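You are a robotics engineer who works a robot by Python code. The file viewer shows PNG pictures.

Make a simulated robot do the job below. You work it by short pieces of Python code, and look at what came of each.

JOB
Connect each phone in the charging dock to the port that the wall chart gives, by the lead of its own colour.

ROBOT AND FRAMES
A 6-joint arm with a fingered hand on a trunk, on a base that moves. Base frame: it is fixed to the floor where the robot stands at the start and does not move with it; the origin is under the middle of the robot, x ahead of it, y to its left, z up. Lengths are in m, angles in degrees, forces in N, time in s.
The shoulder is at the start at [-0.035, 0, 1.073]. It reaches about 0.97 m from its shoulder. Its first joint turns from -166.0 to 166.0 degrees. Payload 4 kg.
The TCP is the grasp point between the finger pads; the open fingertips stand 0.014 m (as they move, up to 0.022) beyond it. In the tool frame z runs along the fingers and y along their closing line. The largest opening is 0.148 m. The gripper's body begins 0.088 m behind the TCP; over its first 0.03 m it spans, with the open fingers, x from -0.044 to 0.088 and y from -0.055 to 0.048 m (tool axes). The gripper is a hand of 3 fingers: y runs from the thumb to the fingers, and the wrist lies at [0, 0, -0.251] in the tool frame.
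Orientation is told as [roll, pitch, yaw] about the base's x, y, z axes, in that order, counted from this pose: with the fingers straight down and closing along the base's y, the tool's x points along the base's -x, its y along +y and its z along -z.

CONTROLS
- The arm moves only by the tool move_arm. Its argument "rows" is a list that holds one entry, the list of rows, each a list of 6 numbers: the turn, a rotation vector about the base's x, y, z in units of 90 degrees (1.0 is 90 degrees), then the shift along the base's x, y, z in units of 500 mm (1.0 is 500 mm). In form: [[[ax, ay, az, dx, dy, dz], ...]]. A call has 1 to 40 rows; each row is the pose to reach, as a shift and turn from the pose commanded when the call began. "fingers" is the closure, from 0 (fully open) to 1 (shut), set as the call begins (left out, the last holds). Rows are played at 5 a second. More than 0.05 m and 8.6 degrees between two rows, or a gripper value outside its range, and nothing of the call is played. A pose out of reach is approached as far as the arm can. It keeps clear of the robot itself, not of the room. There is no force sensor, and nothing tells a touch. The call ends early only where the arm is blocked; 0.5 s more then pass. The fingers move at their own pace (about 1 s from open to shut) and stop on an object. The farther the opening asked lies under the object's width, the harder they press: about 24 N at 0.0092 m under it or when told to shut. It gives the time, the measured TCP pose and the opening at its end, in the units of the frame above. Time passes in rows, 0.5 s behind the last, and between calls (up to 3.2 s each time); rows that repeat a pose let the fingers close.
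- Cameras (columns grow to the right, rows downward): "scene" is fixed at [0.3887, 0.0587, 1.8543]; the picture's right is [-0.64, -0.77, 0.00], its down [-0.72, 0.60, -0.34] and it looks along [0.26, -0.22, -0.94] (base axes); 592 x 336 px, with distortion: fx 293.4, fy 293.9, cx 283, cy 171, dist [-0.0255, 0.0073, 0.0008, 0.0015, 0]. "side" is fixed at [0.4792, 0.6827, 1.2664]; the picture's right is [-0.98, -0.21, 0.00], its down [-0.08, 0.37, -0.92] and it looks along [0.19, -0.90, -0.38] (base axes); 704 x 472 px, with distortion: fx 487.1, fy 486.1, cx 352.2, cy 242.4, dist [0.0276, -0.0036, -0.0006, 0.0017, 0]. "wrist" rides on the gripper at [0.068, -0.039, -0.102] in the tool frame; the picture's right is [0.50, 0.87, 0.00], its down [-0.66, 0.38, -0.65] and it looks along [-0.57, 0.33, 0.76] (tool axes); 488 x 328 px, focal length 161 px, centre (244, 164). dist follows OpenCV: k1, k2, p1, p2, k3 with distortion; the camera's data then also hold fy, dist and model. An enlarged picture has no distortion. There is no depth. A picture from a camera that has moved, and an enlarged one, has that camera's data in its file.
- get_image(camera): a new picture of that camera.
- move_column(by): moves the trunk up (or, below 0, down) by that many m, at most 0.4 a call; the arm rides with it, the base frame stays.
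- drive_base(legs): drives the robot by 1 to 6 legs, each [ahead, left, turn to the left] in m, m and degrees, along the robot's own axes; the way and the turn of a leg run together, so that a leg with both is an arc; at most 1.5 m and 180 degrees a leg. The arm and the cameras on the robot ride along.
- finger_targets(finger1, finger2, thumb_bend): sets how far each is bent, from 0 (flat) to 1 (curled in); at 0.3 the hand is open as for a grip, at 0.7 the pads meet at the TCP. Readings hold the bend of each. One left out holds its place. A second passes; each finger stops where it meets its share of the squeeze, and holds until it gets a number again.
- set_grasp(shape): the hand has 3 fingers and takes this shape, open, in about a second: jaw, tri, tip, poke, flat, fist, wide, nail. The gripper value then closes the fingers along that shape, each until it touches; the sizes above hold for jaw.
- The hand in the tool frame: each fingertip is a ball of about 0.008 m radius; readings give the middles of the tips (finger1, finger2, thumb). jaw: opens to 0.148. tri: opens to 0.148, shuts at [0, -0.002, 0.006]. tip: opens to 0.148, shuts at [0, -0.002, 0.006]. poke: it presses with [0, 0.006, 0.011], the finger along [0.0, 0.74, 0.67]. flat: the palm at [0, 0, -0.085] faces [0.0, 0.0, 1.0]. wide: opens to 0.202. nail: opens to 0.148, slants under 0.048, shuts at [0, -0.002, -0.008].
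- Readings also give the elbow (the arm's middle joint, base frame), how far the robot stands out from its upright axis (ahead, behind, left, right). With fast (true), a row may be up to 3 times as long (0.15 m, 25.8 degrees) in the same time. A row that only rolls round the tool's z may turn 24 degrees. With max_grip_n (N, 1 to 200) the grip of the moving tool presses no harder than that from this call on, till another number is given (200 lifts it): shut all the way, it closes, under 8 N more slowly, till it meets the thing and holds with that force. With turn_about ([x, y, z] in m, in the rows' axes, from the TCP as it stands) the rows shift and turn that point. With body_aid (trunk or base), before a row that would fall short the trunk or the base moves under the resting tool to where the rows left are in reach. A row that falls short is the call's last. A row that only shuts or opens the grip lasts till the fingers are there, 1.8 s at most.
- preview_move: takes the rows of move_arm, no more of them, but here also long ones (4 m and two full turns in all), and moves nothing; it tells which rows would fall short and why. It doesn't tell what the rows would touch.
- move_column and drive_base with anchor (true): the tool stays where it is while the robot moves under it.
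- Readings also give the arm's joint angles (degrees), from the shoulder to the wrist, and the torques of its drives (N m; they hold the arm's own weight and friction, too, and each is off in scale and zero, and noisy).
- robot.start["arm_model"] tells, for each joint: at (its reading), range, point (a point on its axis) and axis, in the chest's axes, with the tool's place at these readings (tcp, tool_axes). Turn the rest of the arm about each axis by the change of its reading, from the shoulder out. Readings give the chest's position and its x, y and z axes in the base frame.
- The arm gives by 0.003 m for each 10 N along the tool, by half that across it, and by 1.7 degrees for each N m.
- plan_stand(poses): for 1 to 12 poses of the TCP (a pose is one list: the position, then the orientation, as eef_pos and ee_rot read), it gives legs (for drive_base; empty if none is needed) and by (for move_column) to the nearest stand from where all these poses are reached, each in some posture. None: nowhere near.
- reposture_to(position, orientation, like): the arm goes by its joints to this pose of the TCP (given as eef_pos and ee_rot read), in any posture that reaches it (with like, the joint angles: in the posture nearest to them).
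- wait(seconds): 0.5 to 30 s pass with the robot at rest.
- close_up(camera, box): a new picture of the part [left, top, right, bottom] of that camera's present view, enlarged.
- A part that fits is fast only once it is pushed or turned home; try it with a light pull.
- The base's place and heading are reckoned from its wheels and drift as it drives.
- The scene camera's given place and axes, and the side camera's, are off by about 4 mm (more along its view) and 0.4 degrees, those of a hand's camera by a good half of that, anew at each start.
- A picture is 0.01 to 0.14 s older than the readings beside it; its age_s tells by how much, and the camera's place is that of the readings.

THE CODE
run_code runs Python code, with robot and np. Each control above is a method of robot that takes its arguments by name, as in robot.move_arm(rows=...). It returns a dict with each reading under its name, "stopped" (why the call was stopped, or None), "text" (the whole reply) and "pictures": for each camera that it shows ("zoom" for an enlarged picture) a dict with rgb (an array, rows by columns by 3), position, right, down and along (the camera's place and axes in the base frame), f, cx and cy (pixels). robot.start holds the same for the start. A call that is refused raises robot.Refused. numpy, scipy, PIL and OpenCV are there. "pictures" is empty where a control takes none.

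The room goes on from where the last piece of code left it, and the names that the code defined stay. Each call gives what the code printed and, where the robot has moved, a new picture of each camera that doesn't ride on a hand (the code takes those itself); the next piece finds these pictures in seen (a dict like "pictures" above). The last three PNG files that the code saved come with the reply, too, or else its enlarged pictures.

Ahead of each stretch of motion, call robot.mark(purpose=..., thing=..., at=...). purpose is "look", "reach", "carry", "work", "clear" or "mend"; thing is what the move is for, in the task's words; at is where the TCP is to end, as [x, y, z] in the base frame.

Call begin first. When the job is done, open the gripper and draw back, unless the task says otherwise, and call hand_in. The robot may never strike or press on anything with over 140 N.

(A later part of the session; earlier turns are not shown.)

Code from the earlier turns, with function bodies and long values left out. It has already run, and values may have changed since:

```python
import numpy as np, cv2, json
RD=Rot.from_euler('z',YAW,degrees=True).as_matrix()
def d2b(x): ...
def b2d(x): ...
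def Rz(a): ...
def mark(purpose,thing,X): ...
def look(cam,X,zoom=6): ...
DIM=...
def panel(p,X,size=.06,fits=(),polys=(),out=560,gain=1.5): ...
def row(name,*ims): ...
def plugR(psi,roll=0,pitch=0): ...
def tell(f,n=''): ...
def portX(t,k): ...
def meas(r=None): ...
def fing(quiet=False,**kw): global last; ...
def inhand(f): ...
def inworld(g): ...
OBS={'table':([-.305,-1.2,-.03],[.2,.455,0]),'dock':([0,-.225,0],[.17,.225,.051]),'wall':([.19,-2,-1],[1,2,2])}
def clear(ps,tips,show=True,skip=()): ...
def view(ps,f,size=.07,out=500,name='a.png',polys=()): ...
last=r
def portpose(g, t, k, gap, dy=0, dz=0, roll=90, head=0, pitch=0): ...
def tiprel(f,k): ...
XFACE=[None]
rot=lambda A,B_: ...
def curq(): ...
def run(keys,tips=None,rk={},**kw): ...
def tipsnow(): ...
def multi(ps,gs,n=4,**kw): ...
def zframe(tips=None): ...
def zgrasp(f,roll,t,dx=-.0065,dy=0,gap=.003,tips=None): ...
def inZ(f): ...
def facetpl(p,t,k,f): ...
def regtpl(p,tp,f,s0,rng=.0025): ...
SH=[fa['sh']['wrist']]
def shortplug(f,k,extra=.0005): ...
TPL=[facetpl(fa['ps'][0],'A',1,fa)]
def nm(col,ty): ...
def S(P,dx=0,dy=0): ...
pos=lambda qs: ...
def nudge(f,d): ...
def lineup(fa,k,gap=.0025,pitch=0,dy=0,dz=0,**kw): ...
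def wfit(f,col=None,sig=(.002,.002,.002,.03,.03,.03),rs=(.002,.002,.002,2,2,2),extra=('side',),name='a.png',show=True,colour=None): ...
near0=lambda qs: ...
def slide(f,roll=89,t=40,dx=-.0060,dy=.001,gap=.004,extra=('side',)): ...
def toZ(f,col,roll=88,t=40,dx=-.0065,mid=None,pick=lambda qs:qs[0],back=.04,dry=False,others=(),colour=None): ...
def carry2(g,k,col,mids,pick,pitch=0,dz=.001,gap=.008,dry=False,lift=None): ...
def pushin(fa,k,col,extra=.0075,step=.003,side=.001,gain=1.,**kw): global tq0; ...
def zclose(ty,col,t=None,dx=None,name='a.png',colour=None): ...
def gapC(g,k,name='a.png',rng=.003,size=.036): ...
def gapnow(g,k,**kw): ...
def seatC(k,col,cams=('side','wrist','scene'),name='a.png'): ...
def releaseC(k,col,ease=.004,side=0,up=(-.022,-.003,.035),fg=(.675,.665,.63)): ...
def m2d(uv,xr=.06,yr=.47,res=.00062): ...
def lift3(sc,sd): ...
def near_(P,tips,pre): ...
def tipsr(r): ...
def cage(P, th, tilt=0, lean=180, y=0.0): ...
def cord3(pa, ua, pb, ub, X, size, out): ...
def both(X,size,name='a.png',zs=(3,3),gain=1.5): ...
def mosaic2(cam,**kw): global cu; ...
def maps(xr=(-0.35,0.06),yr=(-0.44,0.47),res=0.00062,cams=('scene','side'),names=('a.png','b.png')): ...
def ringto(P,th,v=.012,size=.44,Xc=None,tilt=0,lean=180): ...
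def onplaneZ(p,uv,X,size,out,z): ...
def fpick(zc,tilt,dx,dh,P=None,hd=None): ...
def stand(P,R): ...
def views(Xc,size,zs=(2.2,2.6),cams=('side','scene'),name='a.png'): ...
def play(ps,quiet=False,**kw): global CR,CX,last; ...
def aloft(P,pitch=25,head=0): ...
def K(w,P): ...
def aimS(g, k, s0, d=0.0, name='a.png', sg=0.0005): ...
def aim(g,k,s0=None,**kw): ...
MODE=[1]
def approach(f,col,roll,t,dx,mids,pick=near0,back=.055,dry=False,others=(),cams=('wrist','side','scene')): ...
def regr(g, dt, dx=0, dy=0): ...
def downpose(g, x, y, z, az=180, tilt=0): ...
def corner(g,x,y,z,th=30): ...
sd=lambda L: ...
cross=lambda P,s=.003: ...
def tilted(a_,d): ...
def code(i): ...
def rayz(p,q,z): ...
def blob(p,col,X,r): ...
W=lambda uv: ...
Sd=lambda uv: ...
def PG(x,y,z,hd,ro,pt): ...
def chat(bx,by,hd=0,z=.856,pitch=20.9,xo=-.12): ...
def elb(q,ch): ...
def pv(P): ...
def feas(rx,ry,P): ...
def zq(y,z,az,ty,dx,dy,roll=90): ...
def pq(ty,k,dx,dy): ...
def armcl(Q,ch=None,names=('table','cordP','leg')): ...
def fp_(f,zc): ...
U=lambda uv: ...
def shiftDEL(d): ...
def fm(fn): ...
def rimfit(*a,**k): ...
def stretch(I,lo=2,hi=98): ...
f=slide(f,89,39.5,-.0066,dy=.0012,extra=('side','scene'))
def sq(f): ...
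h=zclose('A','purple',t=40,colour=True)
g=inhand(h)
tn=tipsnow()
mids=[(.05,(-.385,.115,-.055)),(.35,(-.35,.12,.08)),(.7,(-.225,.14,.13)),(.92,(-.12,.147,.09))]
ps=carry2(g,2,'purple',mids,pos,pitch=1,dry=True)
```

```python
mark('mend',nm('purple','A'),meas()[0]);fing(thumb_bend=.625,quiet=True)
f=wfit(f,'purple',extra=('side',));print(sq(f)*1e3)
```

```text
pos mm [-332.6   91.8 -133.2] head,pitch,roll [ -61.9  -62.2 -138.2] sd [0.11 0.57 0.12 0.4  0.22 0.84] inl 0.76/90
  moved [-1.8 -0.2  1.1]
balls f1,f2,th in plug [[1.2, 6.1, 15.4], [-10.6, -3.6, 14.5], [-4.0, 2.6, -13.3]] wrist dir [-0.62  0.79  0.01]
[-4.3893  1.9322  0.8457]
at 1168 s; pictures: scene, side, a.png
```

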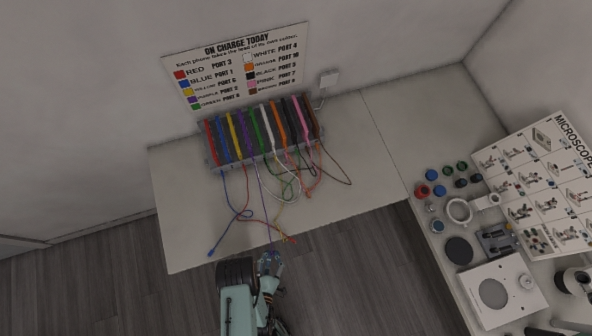

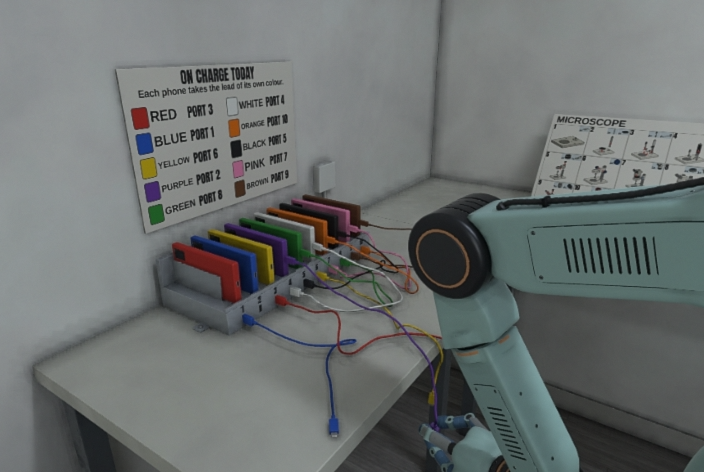

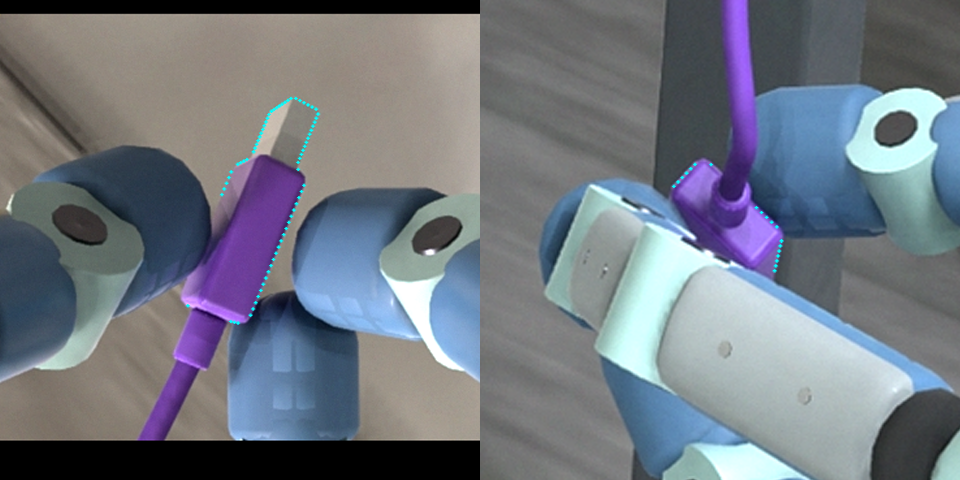

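```python
nudge(f,[-.0014,0,0]);f=wfit(f,'purple',extra=('side',));m_=sq(f)*1e3;print(m_)
if -7.9<m_[0]<-6.1 and 0<m_[1]<2.4:
    h=zclose('A','purple',t=40,colour=True);g=inhand(h);tn=tipsnow()
    for gap in (-.009,): P=portpose(g,'A',2,gap,pitch=1);print(gap,S(P),end=' ');clear([P],tn)
```

```text
pos mm [-332.4   92.7 -133. ] head,pitch,roll [ -61.9  -62.2 -137.9] sd [0.12 0.57 0.13 0.38 0.22 0.81] inl 0.79/91
  moved [-0.5 -0.1  0.8]
balls f1,f2,th in plug [[0.2, 6.3, 14.6], [-11.5, -3.4, 13.8], [-4.9, 2.1, -12.8]] wrist dir [-0.62  0.79  0.  ]
[-5.2657  1.7769  0.6948]
at 1168 s; pictures: scene, side, a.png
```

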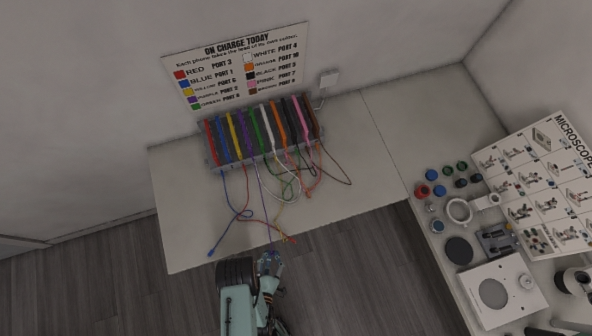

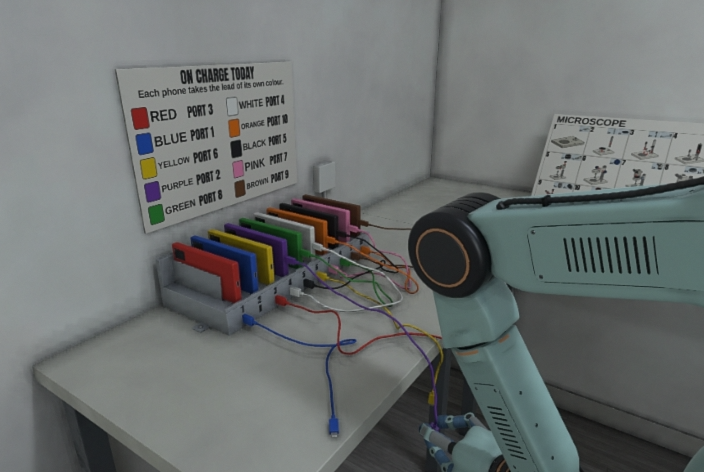

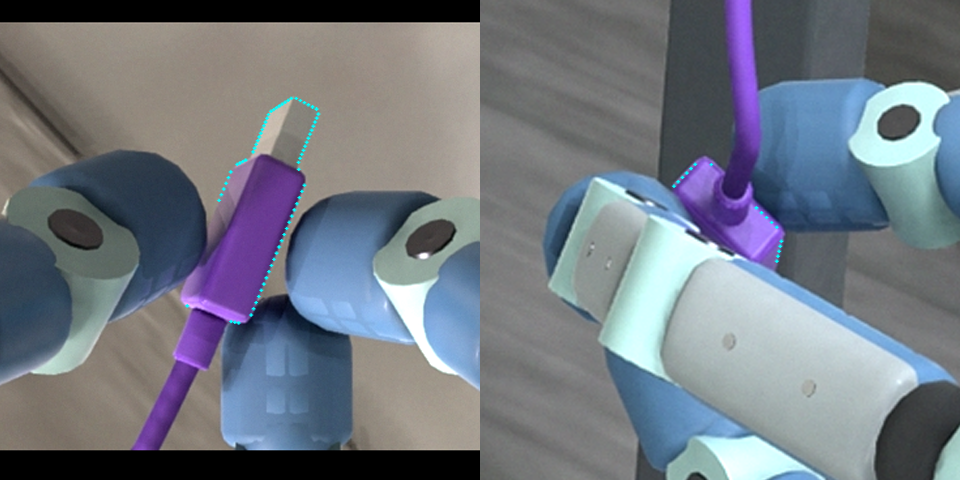

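```python
X0,R0c=meas();c_=f['X']+f['R']@sq(f);dR=f['R']@Rz(3)@f['R'].T
print((f['R'].T@(dR@(-R0c[:,2]))).round(2),(f['R'].T@(-R0c[:,2])).round(2))
play([(c_+dR@(X0-c_)+f['R']@np.array([-.0016,0,0]),dR@R0c)],quiet=True)
f=wfit(f,'purple',extra=('side',));m_=sq(f)*1e3;print(m_)
if -8.2<m_[0]<-6.1 and 0<m_[1]<2.8:
    h=zclose('A','purple',t=40,colour=True);g=inhand(h);tn=tipsnow()
    for gap in (-.009,): P=portpose(g,'A',2,gap,pitch=1);print(gap,S(P),end=' ');clear([P],tn)
```

```text
[-0.66  0.75  0.  ] [-0.62  0.79  0.  ]
 pos mm [-332.1   92.5 -132.9] head,pitch,roll [ -62.7  -62.2 -138.8] sd [0.18 0.71 0.16 0.4  0.24 0.97] inl 0.76/92
  moved [ 0.1 -0.3 -0.1]
balls f1,f2,th in plug [[-1.8, 6.9, 14.7], [-13.1, -3.4, 13.8], [-6.6, 2.5, -12.7]] wrist dir [-0.65  0.76  0.  ]
[-6.9869  2.1479  0.7611]
t 1169.9  D [-337.6  107.4 -128.6] read-cmd [ 2.4  0.5 -0.2] bend [0.68, 0.68, 0.7] tips [[8.0, 7.4, 6.6], [-7.1, 7.4, 7.4], [-0.7, -10.2, 10.0]] F [ 22.2 -10.1 -11.5]
inl 0.79/67
balls f1,f2,th in plug [[-1.3, 5.8, 9.6], [-13.2, -3.6, 8.8], [-6.8, 0.0, -8.7]] wrist dir [-0.58  0.81  0.1 ]
-0.009 [[35, 60, 77, 82, 16, 3]] table:4.1 f2L1@0 | table:3.9 nail3@0 | dock:-2.0 f1L1@0 | dock:-1.5 f1L2@0 | ph2:8.5 f1L1@0 | ph2:9.0 f1L2@0 | plA1:5.1 f3L1@0 | plA1:5.6 f3L2@0 | coA1:7.7 f3L1@0 | coA1:8.2 f3L2@0 | plA3:16.1 f1L1@0 | plA3:16.1 f1L2@0 | coA3:11.7 f2L1@0 | coA3:14.4 f2L2@0
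at 1170 s; pictures: scene, side, a.png
```

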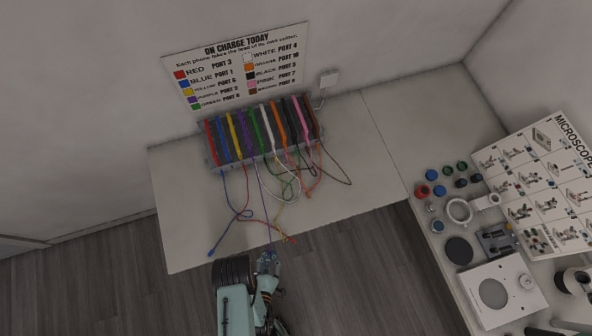

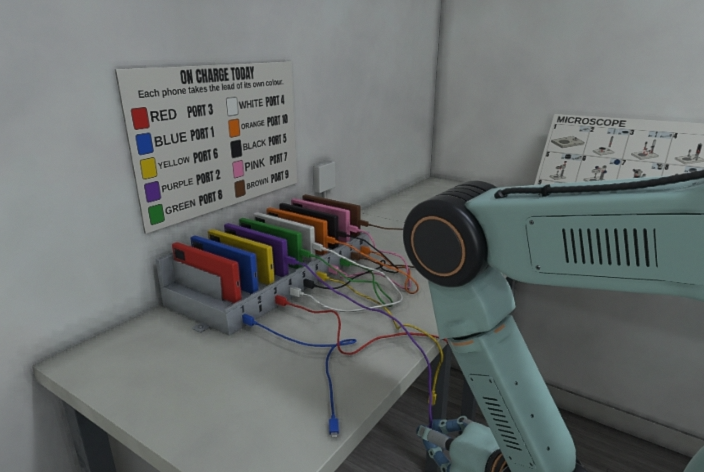

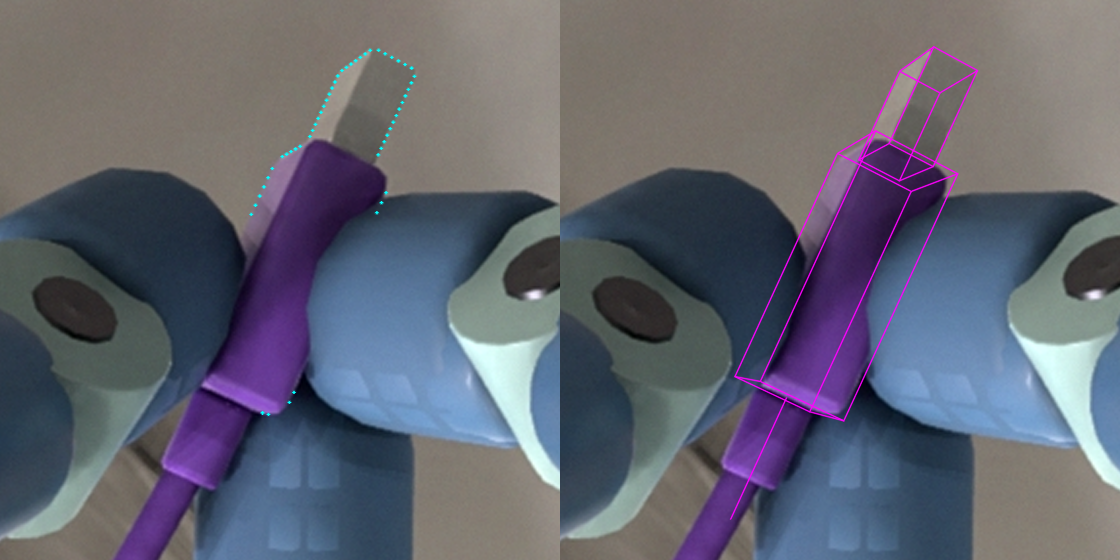

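```python
MODE[0]=0;mids=[(.05,(-.38,.115,-.055)),(.35,(-.348,.12,.08)),(.7,(-.225,.14,.13)),(.92,(-.12,.147,.09))]
fa=carry2(g,2,'purple',mids,pos,pitch=1)
```

```text
rows 31 variant 0 7.8 from [  17. -101.  -98.] to [91. 16. -7.] twist (189, 197) q3 144.0
table:5.1 f2L1@30 | table:4.9 nail3@30 | dock:15.0 f1L1@30 | dock:15.5 f1L2@30 | ph2:23.2 f1L1@30 | ph2:23.7 f1L2@30 | plA1:14.9 f3L1@30 | plA1:15.4 f3L2@30 | coA1:8.2 f3L1@30 | coA1:8.7 f3L2@30 | plA3:16.8 f1L1@30 | plA3:16.7 f1L2@30 | coA3:14.2 f2L1@30 | coA3:14.7 f2L2@30 | yelC:26.5 f3L1@0 | yelC:27.0 f3L2@0
t 1176.6  D [-40.4 144.6  25.8] read-cmd [0.8 1.9 0.8] bend [0.69, 0.69, 0.7] tips [[9.2, 6.4, 5.7], [-6.0, 6.9, 7.1], [0.2, -11.0, 8.0]] F [ 4.  -1.6 -2.3]
  wrist-only inl 0.80, along ray -2.2 score 3.9 (median 2.4)
 pos mm [-29.4 150.2  21.5] head,pitch,roll [ 2.2  2.7 90.1] sd [0.11 0.35 0.08 0.36 0.18 0.39] inl 0.78/103
tip-port [-8.92  3.82  4.52] shift [-0.3  1.7 -0.4] rim 0.23/72
balls f1,f2,th in plug [[-0.6, 4.1, 10.1], [-12.5, -5.6, 9.3], [-6.4, -0.9, -8.1]] wrist dir [-0.56  0.83  0.08]
at 1177 s; pictures: scene, side, a.png
```

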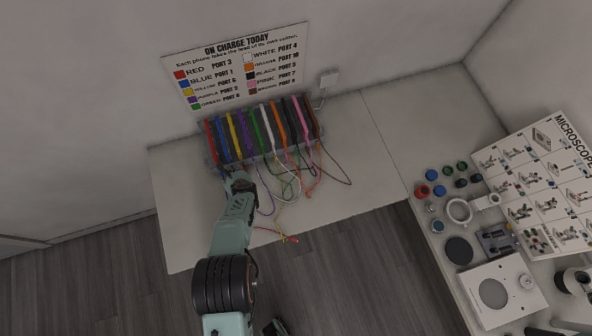

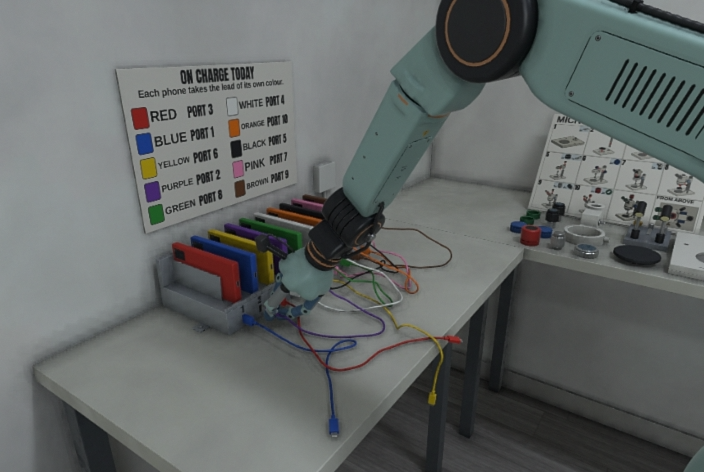

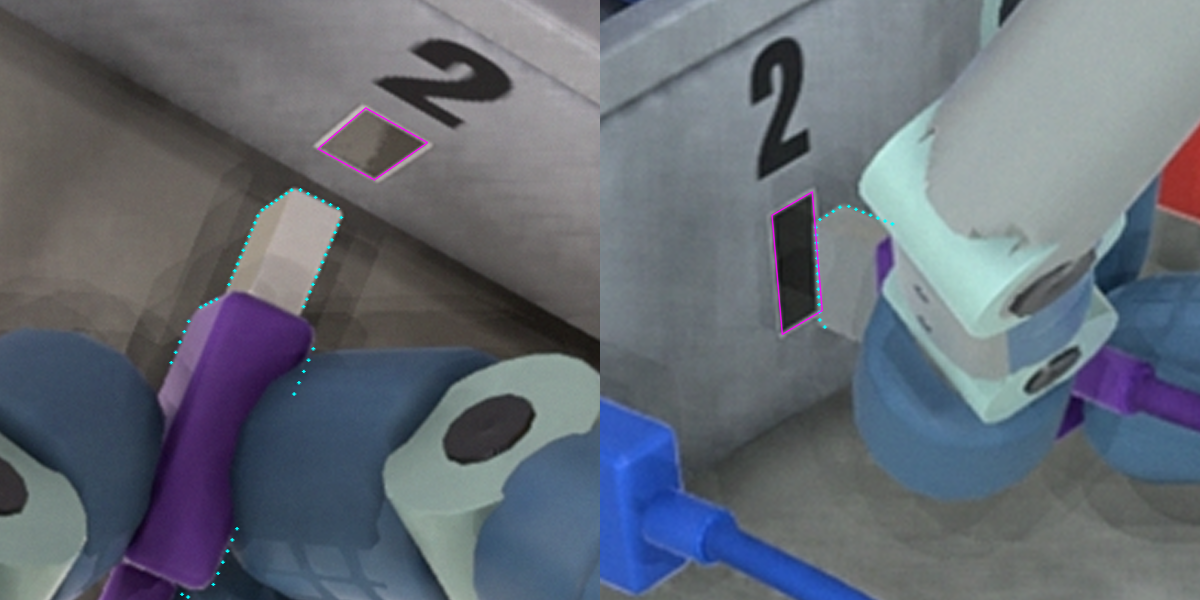

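```python
fa=lineup(fa,2,gap=.003,pitch=2.5,dy=.0008,dz=.0005)
X=d2b([-.06,.135,.012]);row('b.png',panel(look('side',X,5),X,.14,out=600,gain=1.5),panel(look('wrist',X,1.7),X,.14,out=600,gain=1.5))
```

```text
table:2.1 f2L1@1 | table:2.6 f2L2@1 | dock:9.9 f1L1@1 | dock:10.4 f1L2@1 | ph2:20.0 f1L1@1 | ph2:20.5 f1L2@1 | plA1:11.1 f3L1@1 | plA1:11.6 f3L2@1 | coA1:8.1 f3L1@1 | coA1:8.6 f3L2@1 | plA3:12.7 f1L1@1 | plA3:13.1 f1L2@1 | coA3:12.5 f2L1@1 | coA3:13.9 f2L2@1
  wrist-only inl 0.85, along ray 0.3 score 3.2 (median 2.9)
 pos mm [-23.4 147.2  17. ] head,pitch,roll [ 0.1  3.5 90.1] sd [0.12 0.4  0.08 0.38 0.18 0.68] inl 0.77/97
tip-port [-2.98  0.06  0.25] shift [-0.3  1.  -0.3] rim 0.22/52
at 1178 s; pictures: scene, side, a.png, b.png
```

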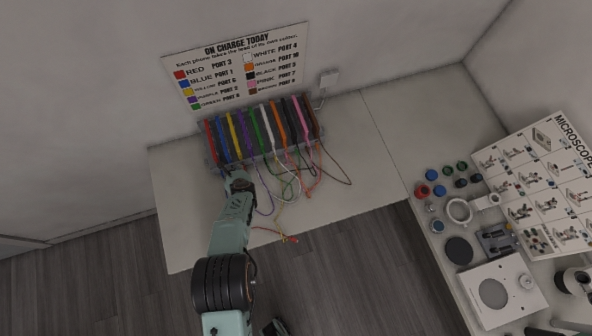

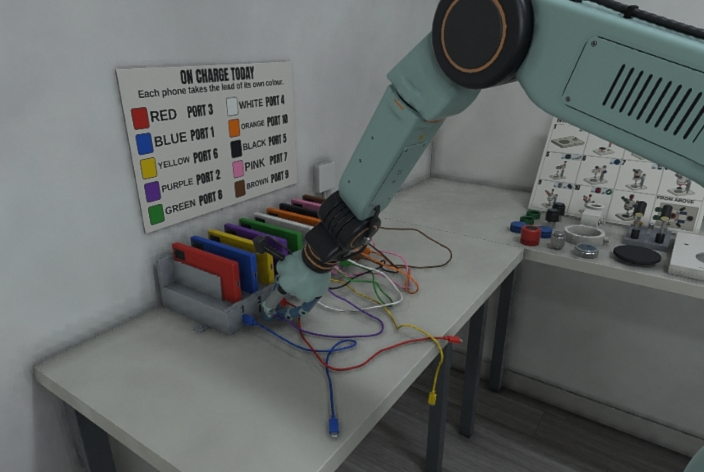

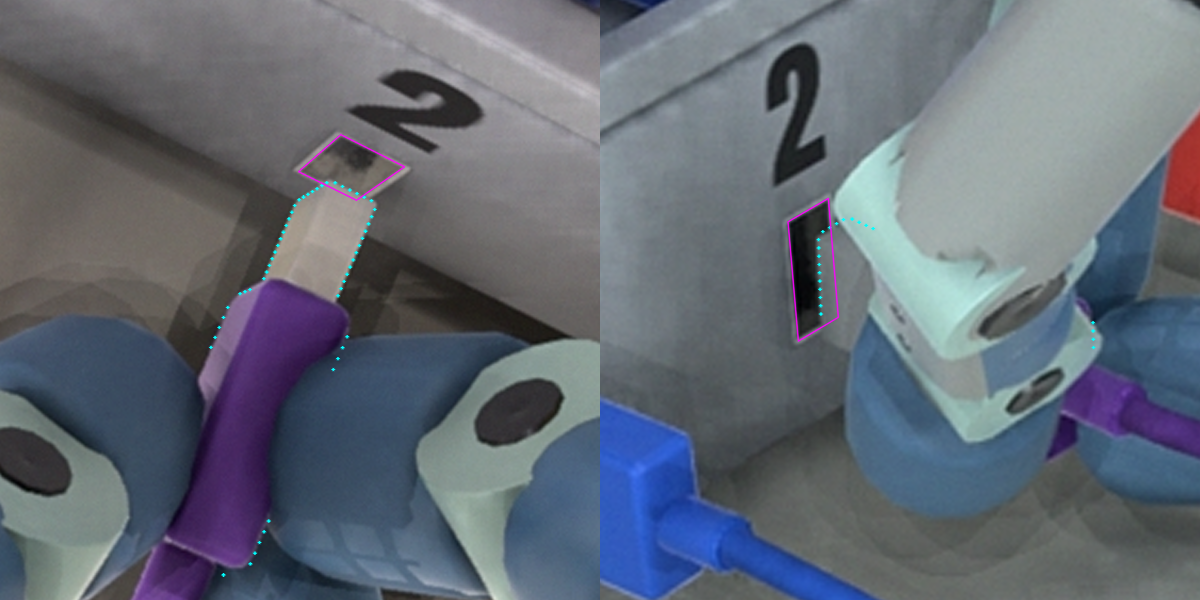

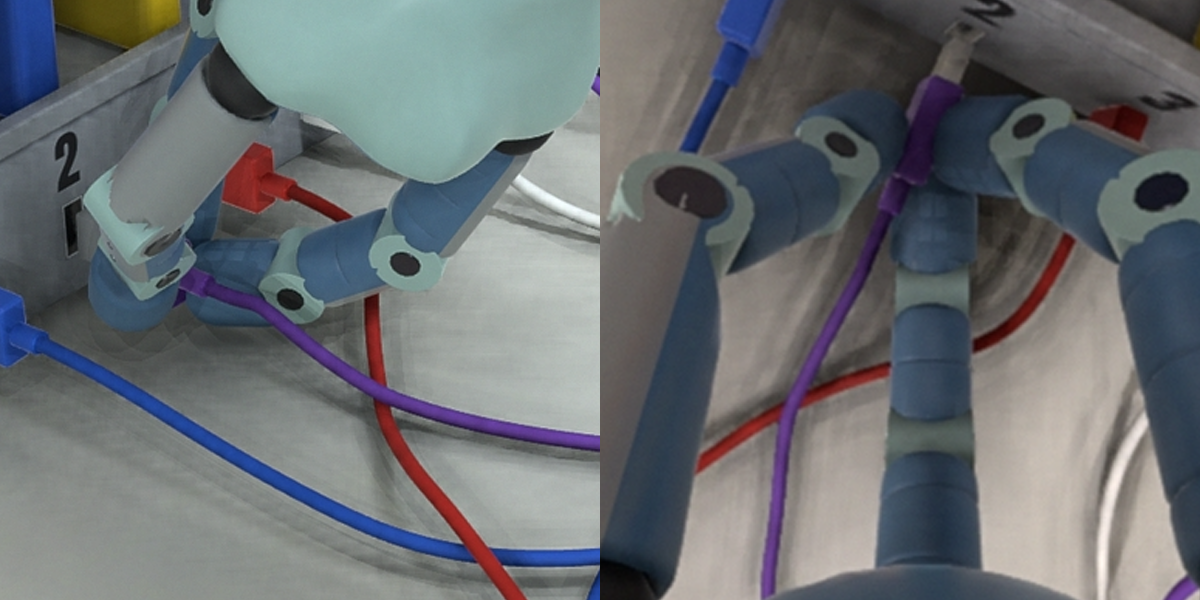

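```python
TPL[0]=facetpl(fa['ps'][0],'A',2,fa);h=pushin(fa,2,'purple',extra=.0062,side=.003,gain=.4)
```

```text
t 1179.8  D [-16.5 139.8  21.8] read-cmd [-4.4  0.7 -0.3] bend [0.7, 0.68, 0.68] tips [[5.1, 5.3, 6.2], [-9.9, 4.5, 7.2], [0.1, -14.5, 7.6]] F [-13.4   2.7  -1.4]
tip-port [ 4.8 -0.3  0.1] [-2.1 -0.2 89.3] shift [-5.7  2.3 -0.7] inl 0.57/49 ncc 0.96/4802 best [(np.float64(4.5), -2, 2.25), (np.float64(5.0), -2, 2.19), (np.float64(5.5), -2, 2.13)]
balls f1,f2,th in plug [[1.5, 0.3, 10.7], [-10.0, -9.3, 8.9], [-2.1, -1.4, -9.4]] wrist dir [-0.59  0.8   0.11]
at 1180 s; pictures: scene, side, a.png
```

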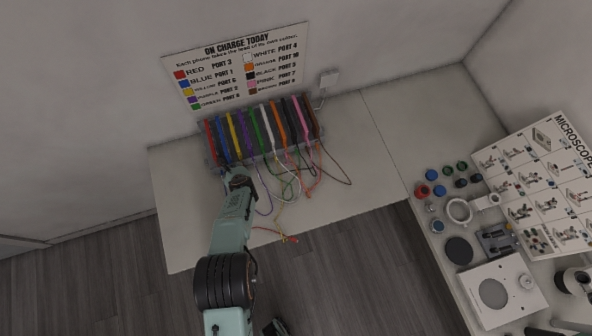

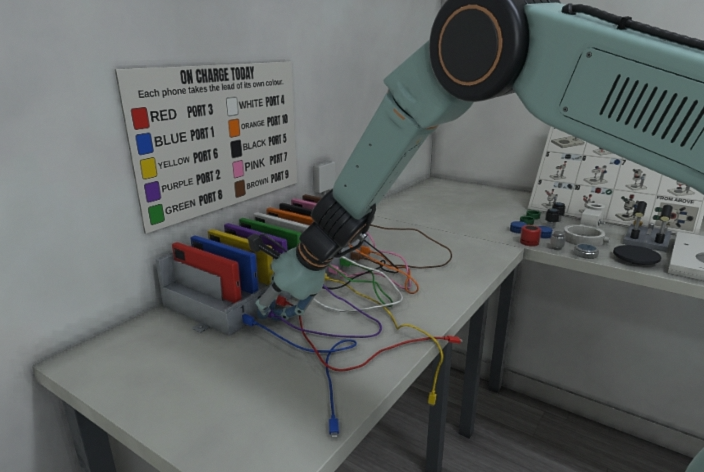

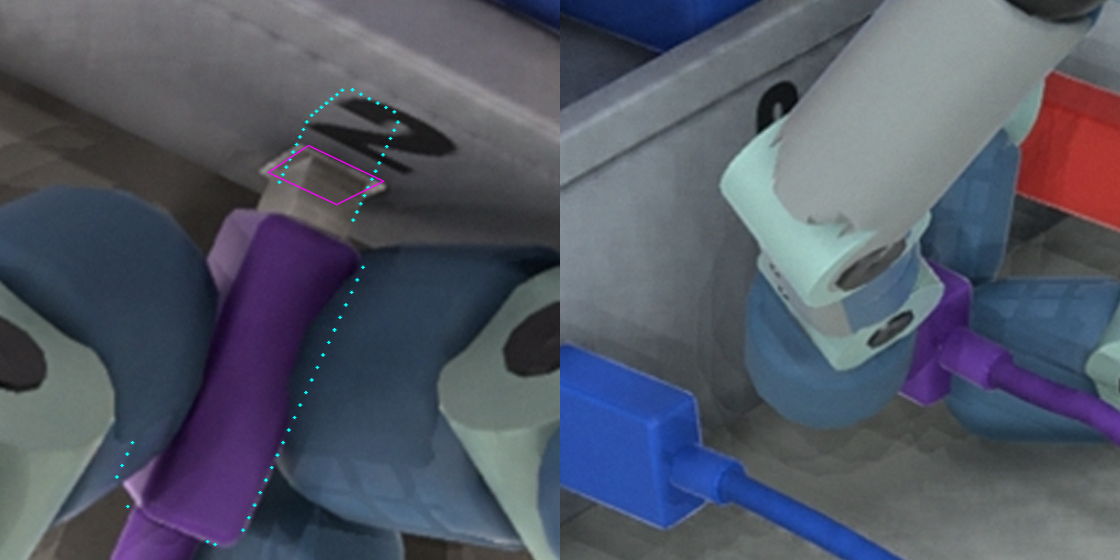

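```python
fP=dict(X=portX('A',2)-RD[:,0]*(.0115+.0042),R=plugR(-1,90),ty='A',d=DIM['A']);s=fa['sh']['wrist']
X0,R0c=meas();P=lambda x,y=0,z=0:(X0+RD@np.array([x,y,z]),R0c)
mark('mend',nm('purple','A'),P(-.01)[0])
play([P(-.0052,.0022)],quiet=True);fing(finger1=.672,finger2=.668,thumb_bend=.655,quiet=True);tn=tipsnow();print(np.round(tn,4))
G=zgrasp(dict(fP,X=fP['X']-s),90,38,dx=-.0072,dy=.0005,gap=0,tips=tn);m,Fz=zframe(tn);half=((tn[2]-m)@Fz[:,1])/2-.008-.00395
G=zgrasp(dict(fP,X=fP['X']-s),90,38,dx=-.0072,dy=.0005,gap=half,tips=tn);print('gap',half,'move',((G[0]-meas()[0])@RD*1e3).round(1),rot(G[1],meas()[1]));clear([G],tn)
Xv=portX('A',2)-RD[:,0]*.012;row('a.png',panel(look('wrist',Xv,4),Xv,.05,out=520,gain=1.8),panel(look('side',Xv,6),Xv,.06,out=520,gain=1.7))
```

```text
[[ 0.0087  0.0043  0.0063]
 [-0.0115  0.0072  0.0066]
 [ 0.0002 -0.0209  0.0064]]
gap 0.0011260900454144254 move [-3.2 -3.3  3.5] 6.6451324852304685
table:3.9 f2L1@0 | table:3.5 nail2@0 | dock:2.6 f1L1@0 | dock:3.1 f1L2@0 | ph3:11.8 f1L1@0 | ph3:12.3 f1L2@0 | plA1:3.6 f3L1@0 | plA1:4.1 f3L2@0 | coA1:7.7 f3L1@0 | coA1:8.2 f3L2@0 | plA3:11.7 f1L1@0 | plA3:11.2 f1L2@0 | coA3:9.6 f2L1@0 | coA3:10.4 f2L2@0
at 1182 s; pictures: scene, side, a.png
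```

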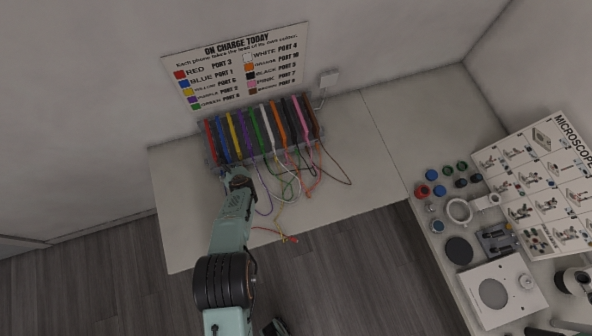

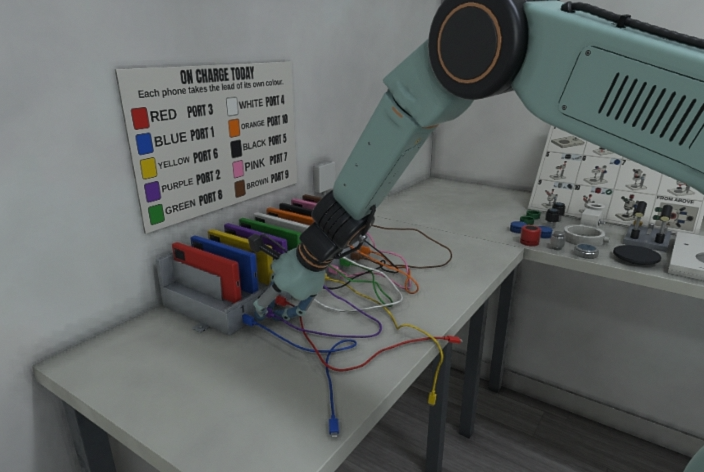

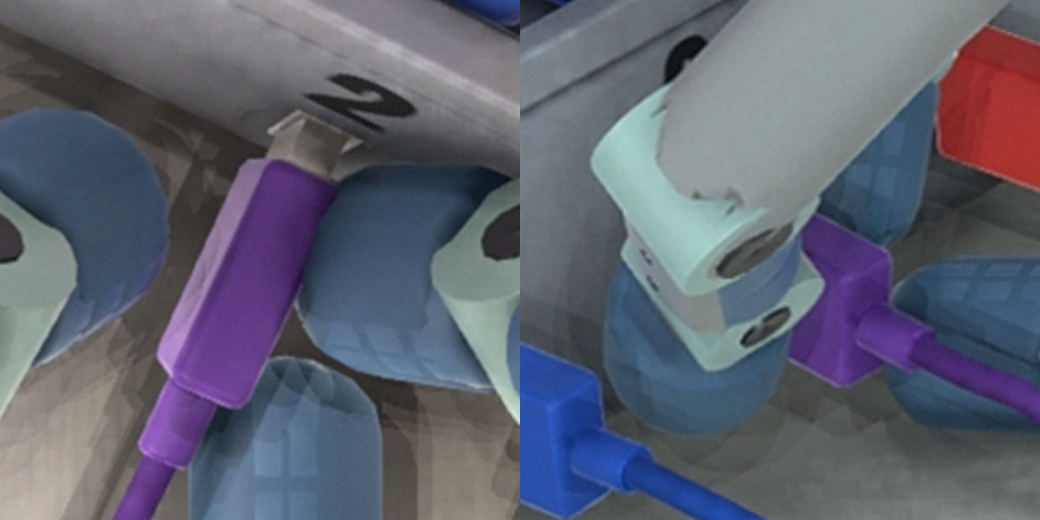

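```python
run([(G[0]+RD@np.array([-.0005,.0005,-.0005]),G[1])],rk=dict(v=.004,w=3.5,show=False),lim=-.002,tiplim=-.002,quiet=True)
pw=look('wrist',fP['X'],4.6);s2,sc_,nn=regtpl(pw,TPL[0],shortplug(fP,2),s,.004);print((s2@RD*1e3).round(1),sc_);pw=dict(pw,position=pw['position']+s2);pS=look('side',fP['X'],6)
XFACE[0]=.0005
try: h=multi([pw,pS],[dict(X=portX('A',2)-R_[:,0]*(.0115+a),R=R_,ty='A',d=DIM['A']) for a in (.004,.005) for R_ in (plugR(0,90,0),plugR(-3,90,6),plugR(0,90,10))],n=2,spread=(.0004,2),off=.0004)
finally: XFACE[0]=None
tell(h);print(tiprel(h,2)*1e3);hh=dict(h,X=h['X']-s2);inZ(hh);print(sq(hh)*1e3);view([pw,pS],h,.05,out=520,name='a.png')
```

```text
table:1.0 f2L1@0 | table:0.8 nail2@0 | dock:-1.1 f1L1@0 | dock:-0.6 f1L2@0 | ph3:11.4 f1L1@0 | ph3:11.9 f1L2@0 | plA1:0.7 f3L1@0 | plA1:1.2 f3L2@0 | coA1:4.6 f3L1@0 | coA1:5.1 f3L2@0 | plA3:11.5 f1L1@1 | plA3:11.3 f1L2@2 | coA3:8.8 f2L1@0 | coA3:10.9 f2L2@2
[-0.4 -0.2 -0.1] 0.9608801
 pos mm [-15.4 147.   17.8] head,pitch,roll [ 0.3  2.1 90. ] sd [0.14 0.53 0.09 0.48 0.23 0.83] inl 0.71/83
[5.0817 0.0319 0.5277]
balls f1,f2,th in plug [[1.5, 8.2, 15.7], [-17.5, -7.0, 11.9], [-4.2, 3.9, -11.6]] wrist dir [-0.57  0.82 -0.01]
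[-6.0897  2.2385  1.1318]
at 1183 s; pictures: scene, side, a.png
```

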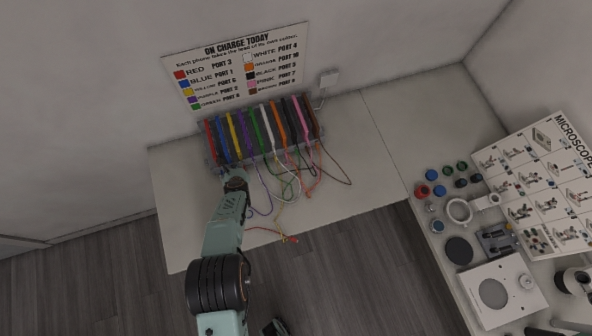

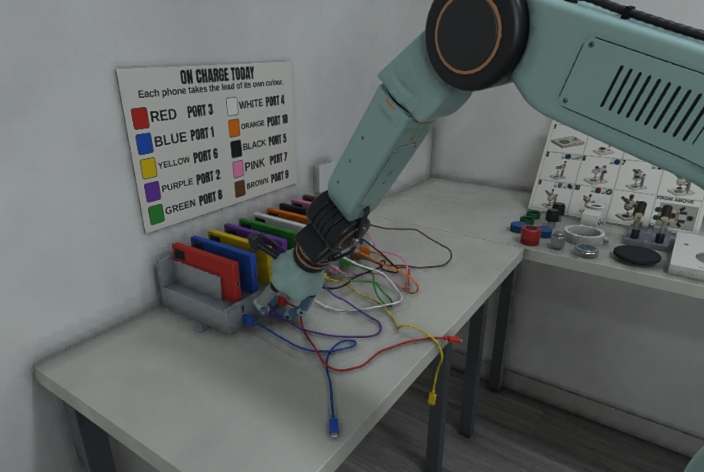

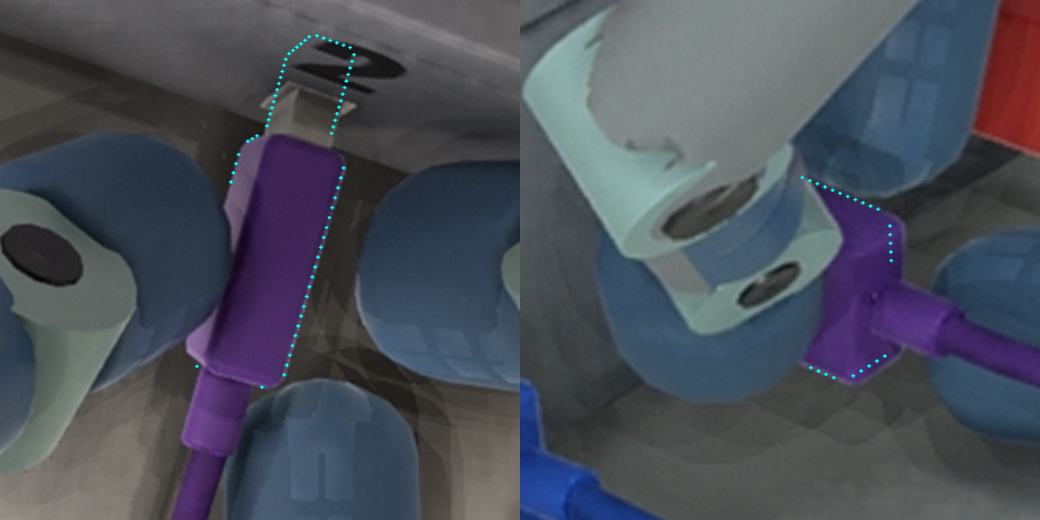

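```python
TZc=[np.array([.0073,.0076,.0064]),np.array([-.0073,.0076,.0064]),np.array([0,-.0095,.0066])]
def zclosed(fp,t,dx,dy=0,roll=90): return zgrasp(fp,roll,t,dx=dx,dy=dy,gap=.00855-.008-fp['d'][2]/2,tips=TZc)
fq=dict(hh,R=plugR(0,90,0));G=zclosed(fq,40,-.0078,.0003);print('move',((G[0]-meas()[0])@RD*1e3).round(1),rot(G[1],meas()[1]));clear([G],tipsnow());clear([(G[0]+RD[:,0]*.004,G[1])],TZc)
run([G],rk=dict(v=.004,w=4.5,show=False),lim=-.002,tiplim=-.002,quiet=True)
def portfit(k,guess=(.004,.005),name='a.png'):
    fP=dict(X=portX('A',k)-RD[:,0]*(.0115+guess[0]),R=plugR(0,90),ty='A',d=DIM['A'])
    pw=look('wrist',fP['X'],4.6);s2,sc_,nn=regtpl(pw,TPL[0],shortplug(fP,k),fa['sh']['wrist'],.004);print((s2@RD*1e3).round(1),sc_);pw=dict(pw,position=pw['position']+s2);pS=look('side',fP['X'],6)
    XFACE[0]=.0005
    try: h=multi([pw,pS],[dict(X=portX('A',k)-R_[:,0]*(.0115+a),R=R_,ty='A',d=DIM['A']) for a in guess for R_ in (plugR(0,90,0),plugR(-3,90,4),plugR(3,90,4))],n=2,spread=(.0004,2),off=.0004)
    finally: XFACE[0]=None
    tell(h);print(tiprel(h,k)*1e3);hh=dict(h,X=h['X']-s2);inZ(hh);print(sq(hh)*1e3);view([pw,pS],h,.05,out=520,name=name);SH[0]=s2;return hh
hh=portfit(2)
```

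```text
move [-1.6  7.  -1.6] 9.486178598069673
table:0.4 f2L1@0 | table:-0.7 nail2@0 | dock:2.2 f1L1@0 | dock:2.7 f1L2@0 | ph2:10.6 f1L1@0 | ph2:11.1 f1L2@0 | plA1:0.8 f3L1@0 | plA1:1.3 f3L2@0 | coA1:-0.2 f3L1@0 | coA1:0.3 f3L2@0 | plA3:19.4 f1L1@0 | plA3:19.3 f1L2@0 | coA3:12.0 f2L1@0 | coA3:13.3 f2L2@0
table:3.2 f2L1@0 | table:3.7 f2L2@0 | dock:-0.6 f1L1@0 | dock:-0.1 f1L2@0 | ph2:7.6 f1L1@0 | ph2:8.1 f1L2@0 | plA1:3.7 f3L1@0 | plA1:4.2 f3L2@0 | coA1:5.6 f3L1@0 | coA1:6.1 f3L2@0 | plA3:19.2 f1L1@0 | plA3:18.8 f1L2@0 | coA3:13.5 f2L1@0 | coA3:15.1 f2L2@0
table:0.4 f2L1@4 | table:-0.7 nail2@4 | dock:1.8 f1L1@0 | dock:2.3 f1L2@0 | ph2:10.6 f1L1@4 | ph2:11.1 f1L2@4 | plA1:0.7 f3L1@3 | plA1:1.2 f3L2@3 | coA1:-0.2 f3L1@4 | coA1:0.3 f3L2@4 | plA3:12.5 f1L1@0 | plA3:11.6 f1L2@0 | coA3:10.0 f2L1@0 | coA3:10.9 f2L2@0
[-0.5 -0.6  0.1] 0.98675907
 pos mm [-15.7 149.6  17.9] head,pitch,roll [-9.   0.2 91. ] sd [0.2  0.85 0.21 0.75 0.34 1.13] inl 0.62/58
[ 4.5931 -0.6951 -0.0433]
balls f1,f2,th in plug [[3.5, 8.1, 10.0], [-15.5, -8.8, 12.8], [-9.6, 0.8, -12.5]] wrist dir [-0.63  0.77  0.1 ]
[-7.8204  0.2431 -0.5452]
at 1185 s; pictures: scene, side, a.png
```

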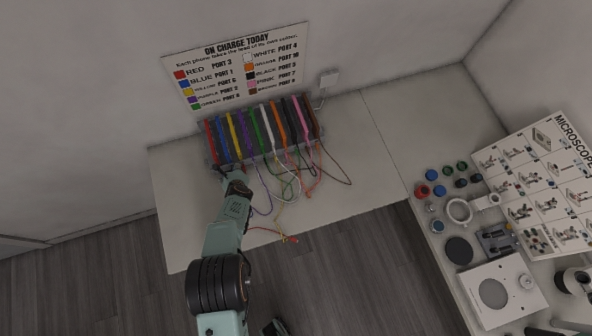

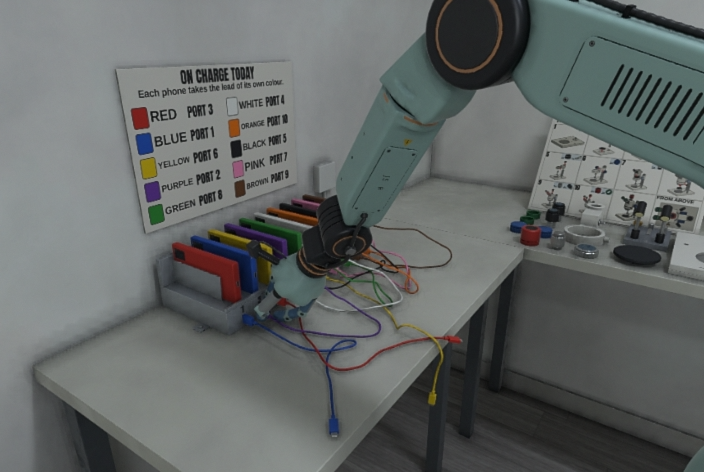

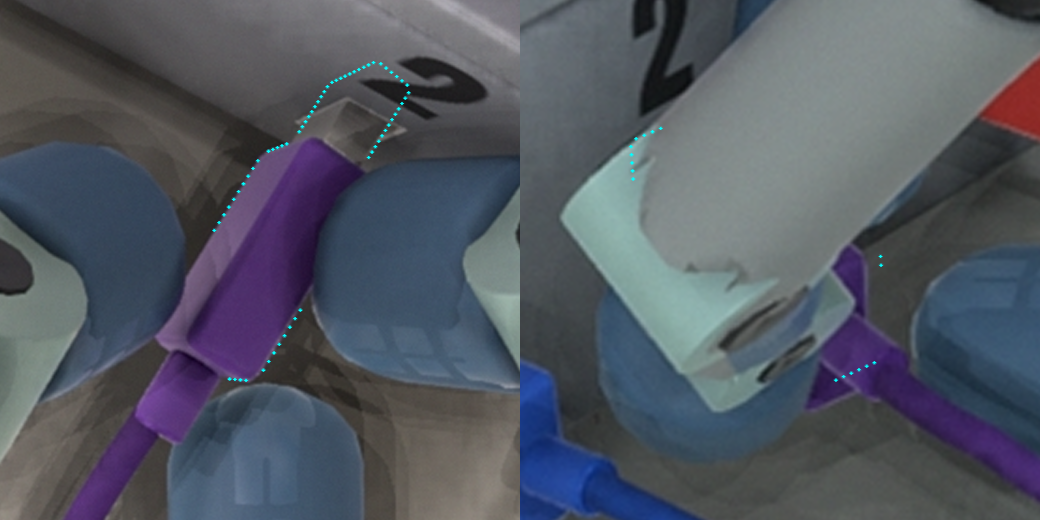

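```python
tq0=last['joint torques'];fing(finger1=.70,finger2=.70,thumb_bend=.70);hh=portfit(2)
```

```text
t 1186.3  D [-27.  146.2  23.2] read-cmd [-0.2  0.  -0.9] bend [0.68, 0.69, 0.7] tips [[9.0, 6.2, 6.8], [-7.4, 6.2, 7.1], [-0.7, -11.6, 8.3]] F [-4.3  0.6  1.6]
[-1.6 -1.  -0.1] 0.981271
 pos mm [-16.4 148.3  17.2] head,pitch,roll [-4.4  5.1 89.3] sd [0.15 1.01 0.23 0.69 0.36 1.37] inl 0.53/43
[ 3.9462 -0.3756  1.0563]
balls f1,f2,th in plug [[0.4, 6.2, 9.4], [-12.8, -3.5, 10.2], [-8.1, -0.1, -8.0]] wrist dir [-0.57  0.82  0.07]
[-7.176   0.6176  0.9162]
at 1186 s; pictures: scene, side, a.png
```

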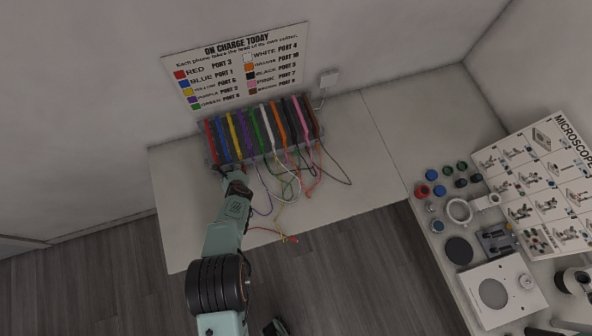

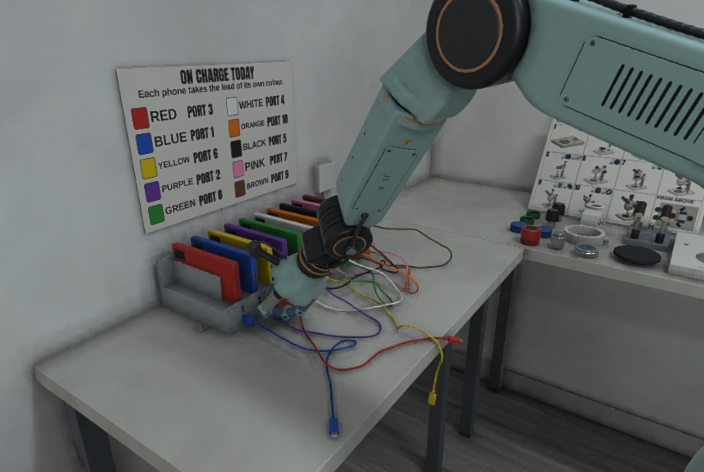

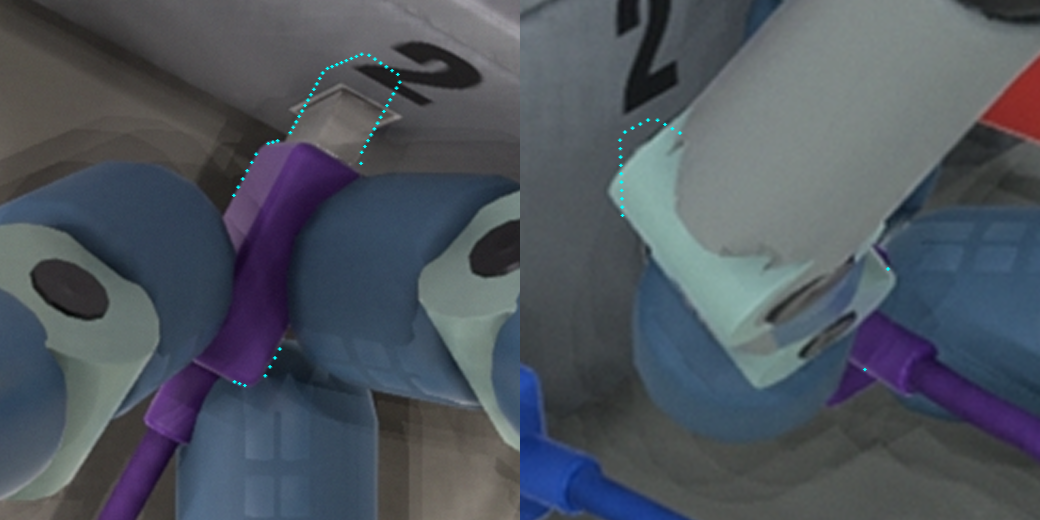

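```python
g=inhand(hh);X0,R0c=meas();P=lambda x,y=0,z=0:(X0+RD@np.array([x,y,z]),R0c);tq0=last['joint torques'];mark('work',nm('purple','A'),P(.005)[0])
play([P(.001,-.0012,.0013),P(.004,-.0028,.0016),P(.007,-.004,.0018),P(.0095,-.0043,.0018),P(.0112,-.0043,.0018)])
SH[0]=SH[0]+RD@np.array([-.004,.001,0]);h=gapnow(g,2);inZ(inworld(h['g']))
```

```text
t 1187.6  D [-15.8 141.9  25. ] read-cmd [-7.3  2.   0.7] bend [0.69, 0.7, 0.7] tips [[7.3, 6.0, 6.9], [-5.6, 6.3, 6.6], [-0.7, -11.6, 8.3]] F [-10.9   4.1  -1.6]
tip-port [ 8.   0.7 -0.1] [ 0.1 -0.2 89.1] shift [-6.8  1.5 -0.9] inl 0.41/34 ncc 0.99/3629 best [(np.float64(7.5), -2, 2.22), (np.float64(7.0), -2, 2.21), (np.float64(8.0), -2, 2.13)]
balls f1,f2,th in plug [[-0.0, 5.3, 10.4], [-10.1, -2.8, 10.5], [-5.3, -0.5, -7.3]] wrist dir [-0.65  0.76  0.02]
at 1188 s; pictures: scene, side, a.png
```

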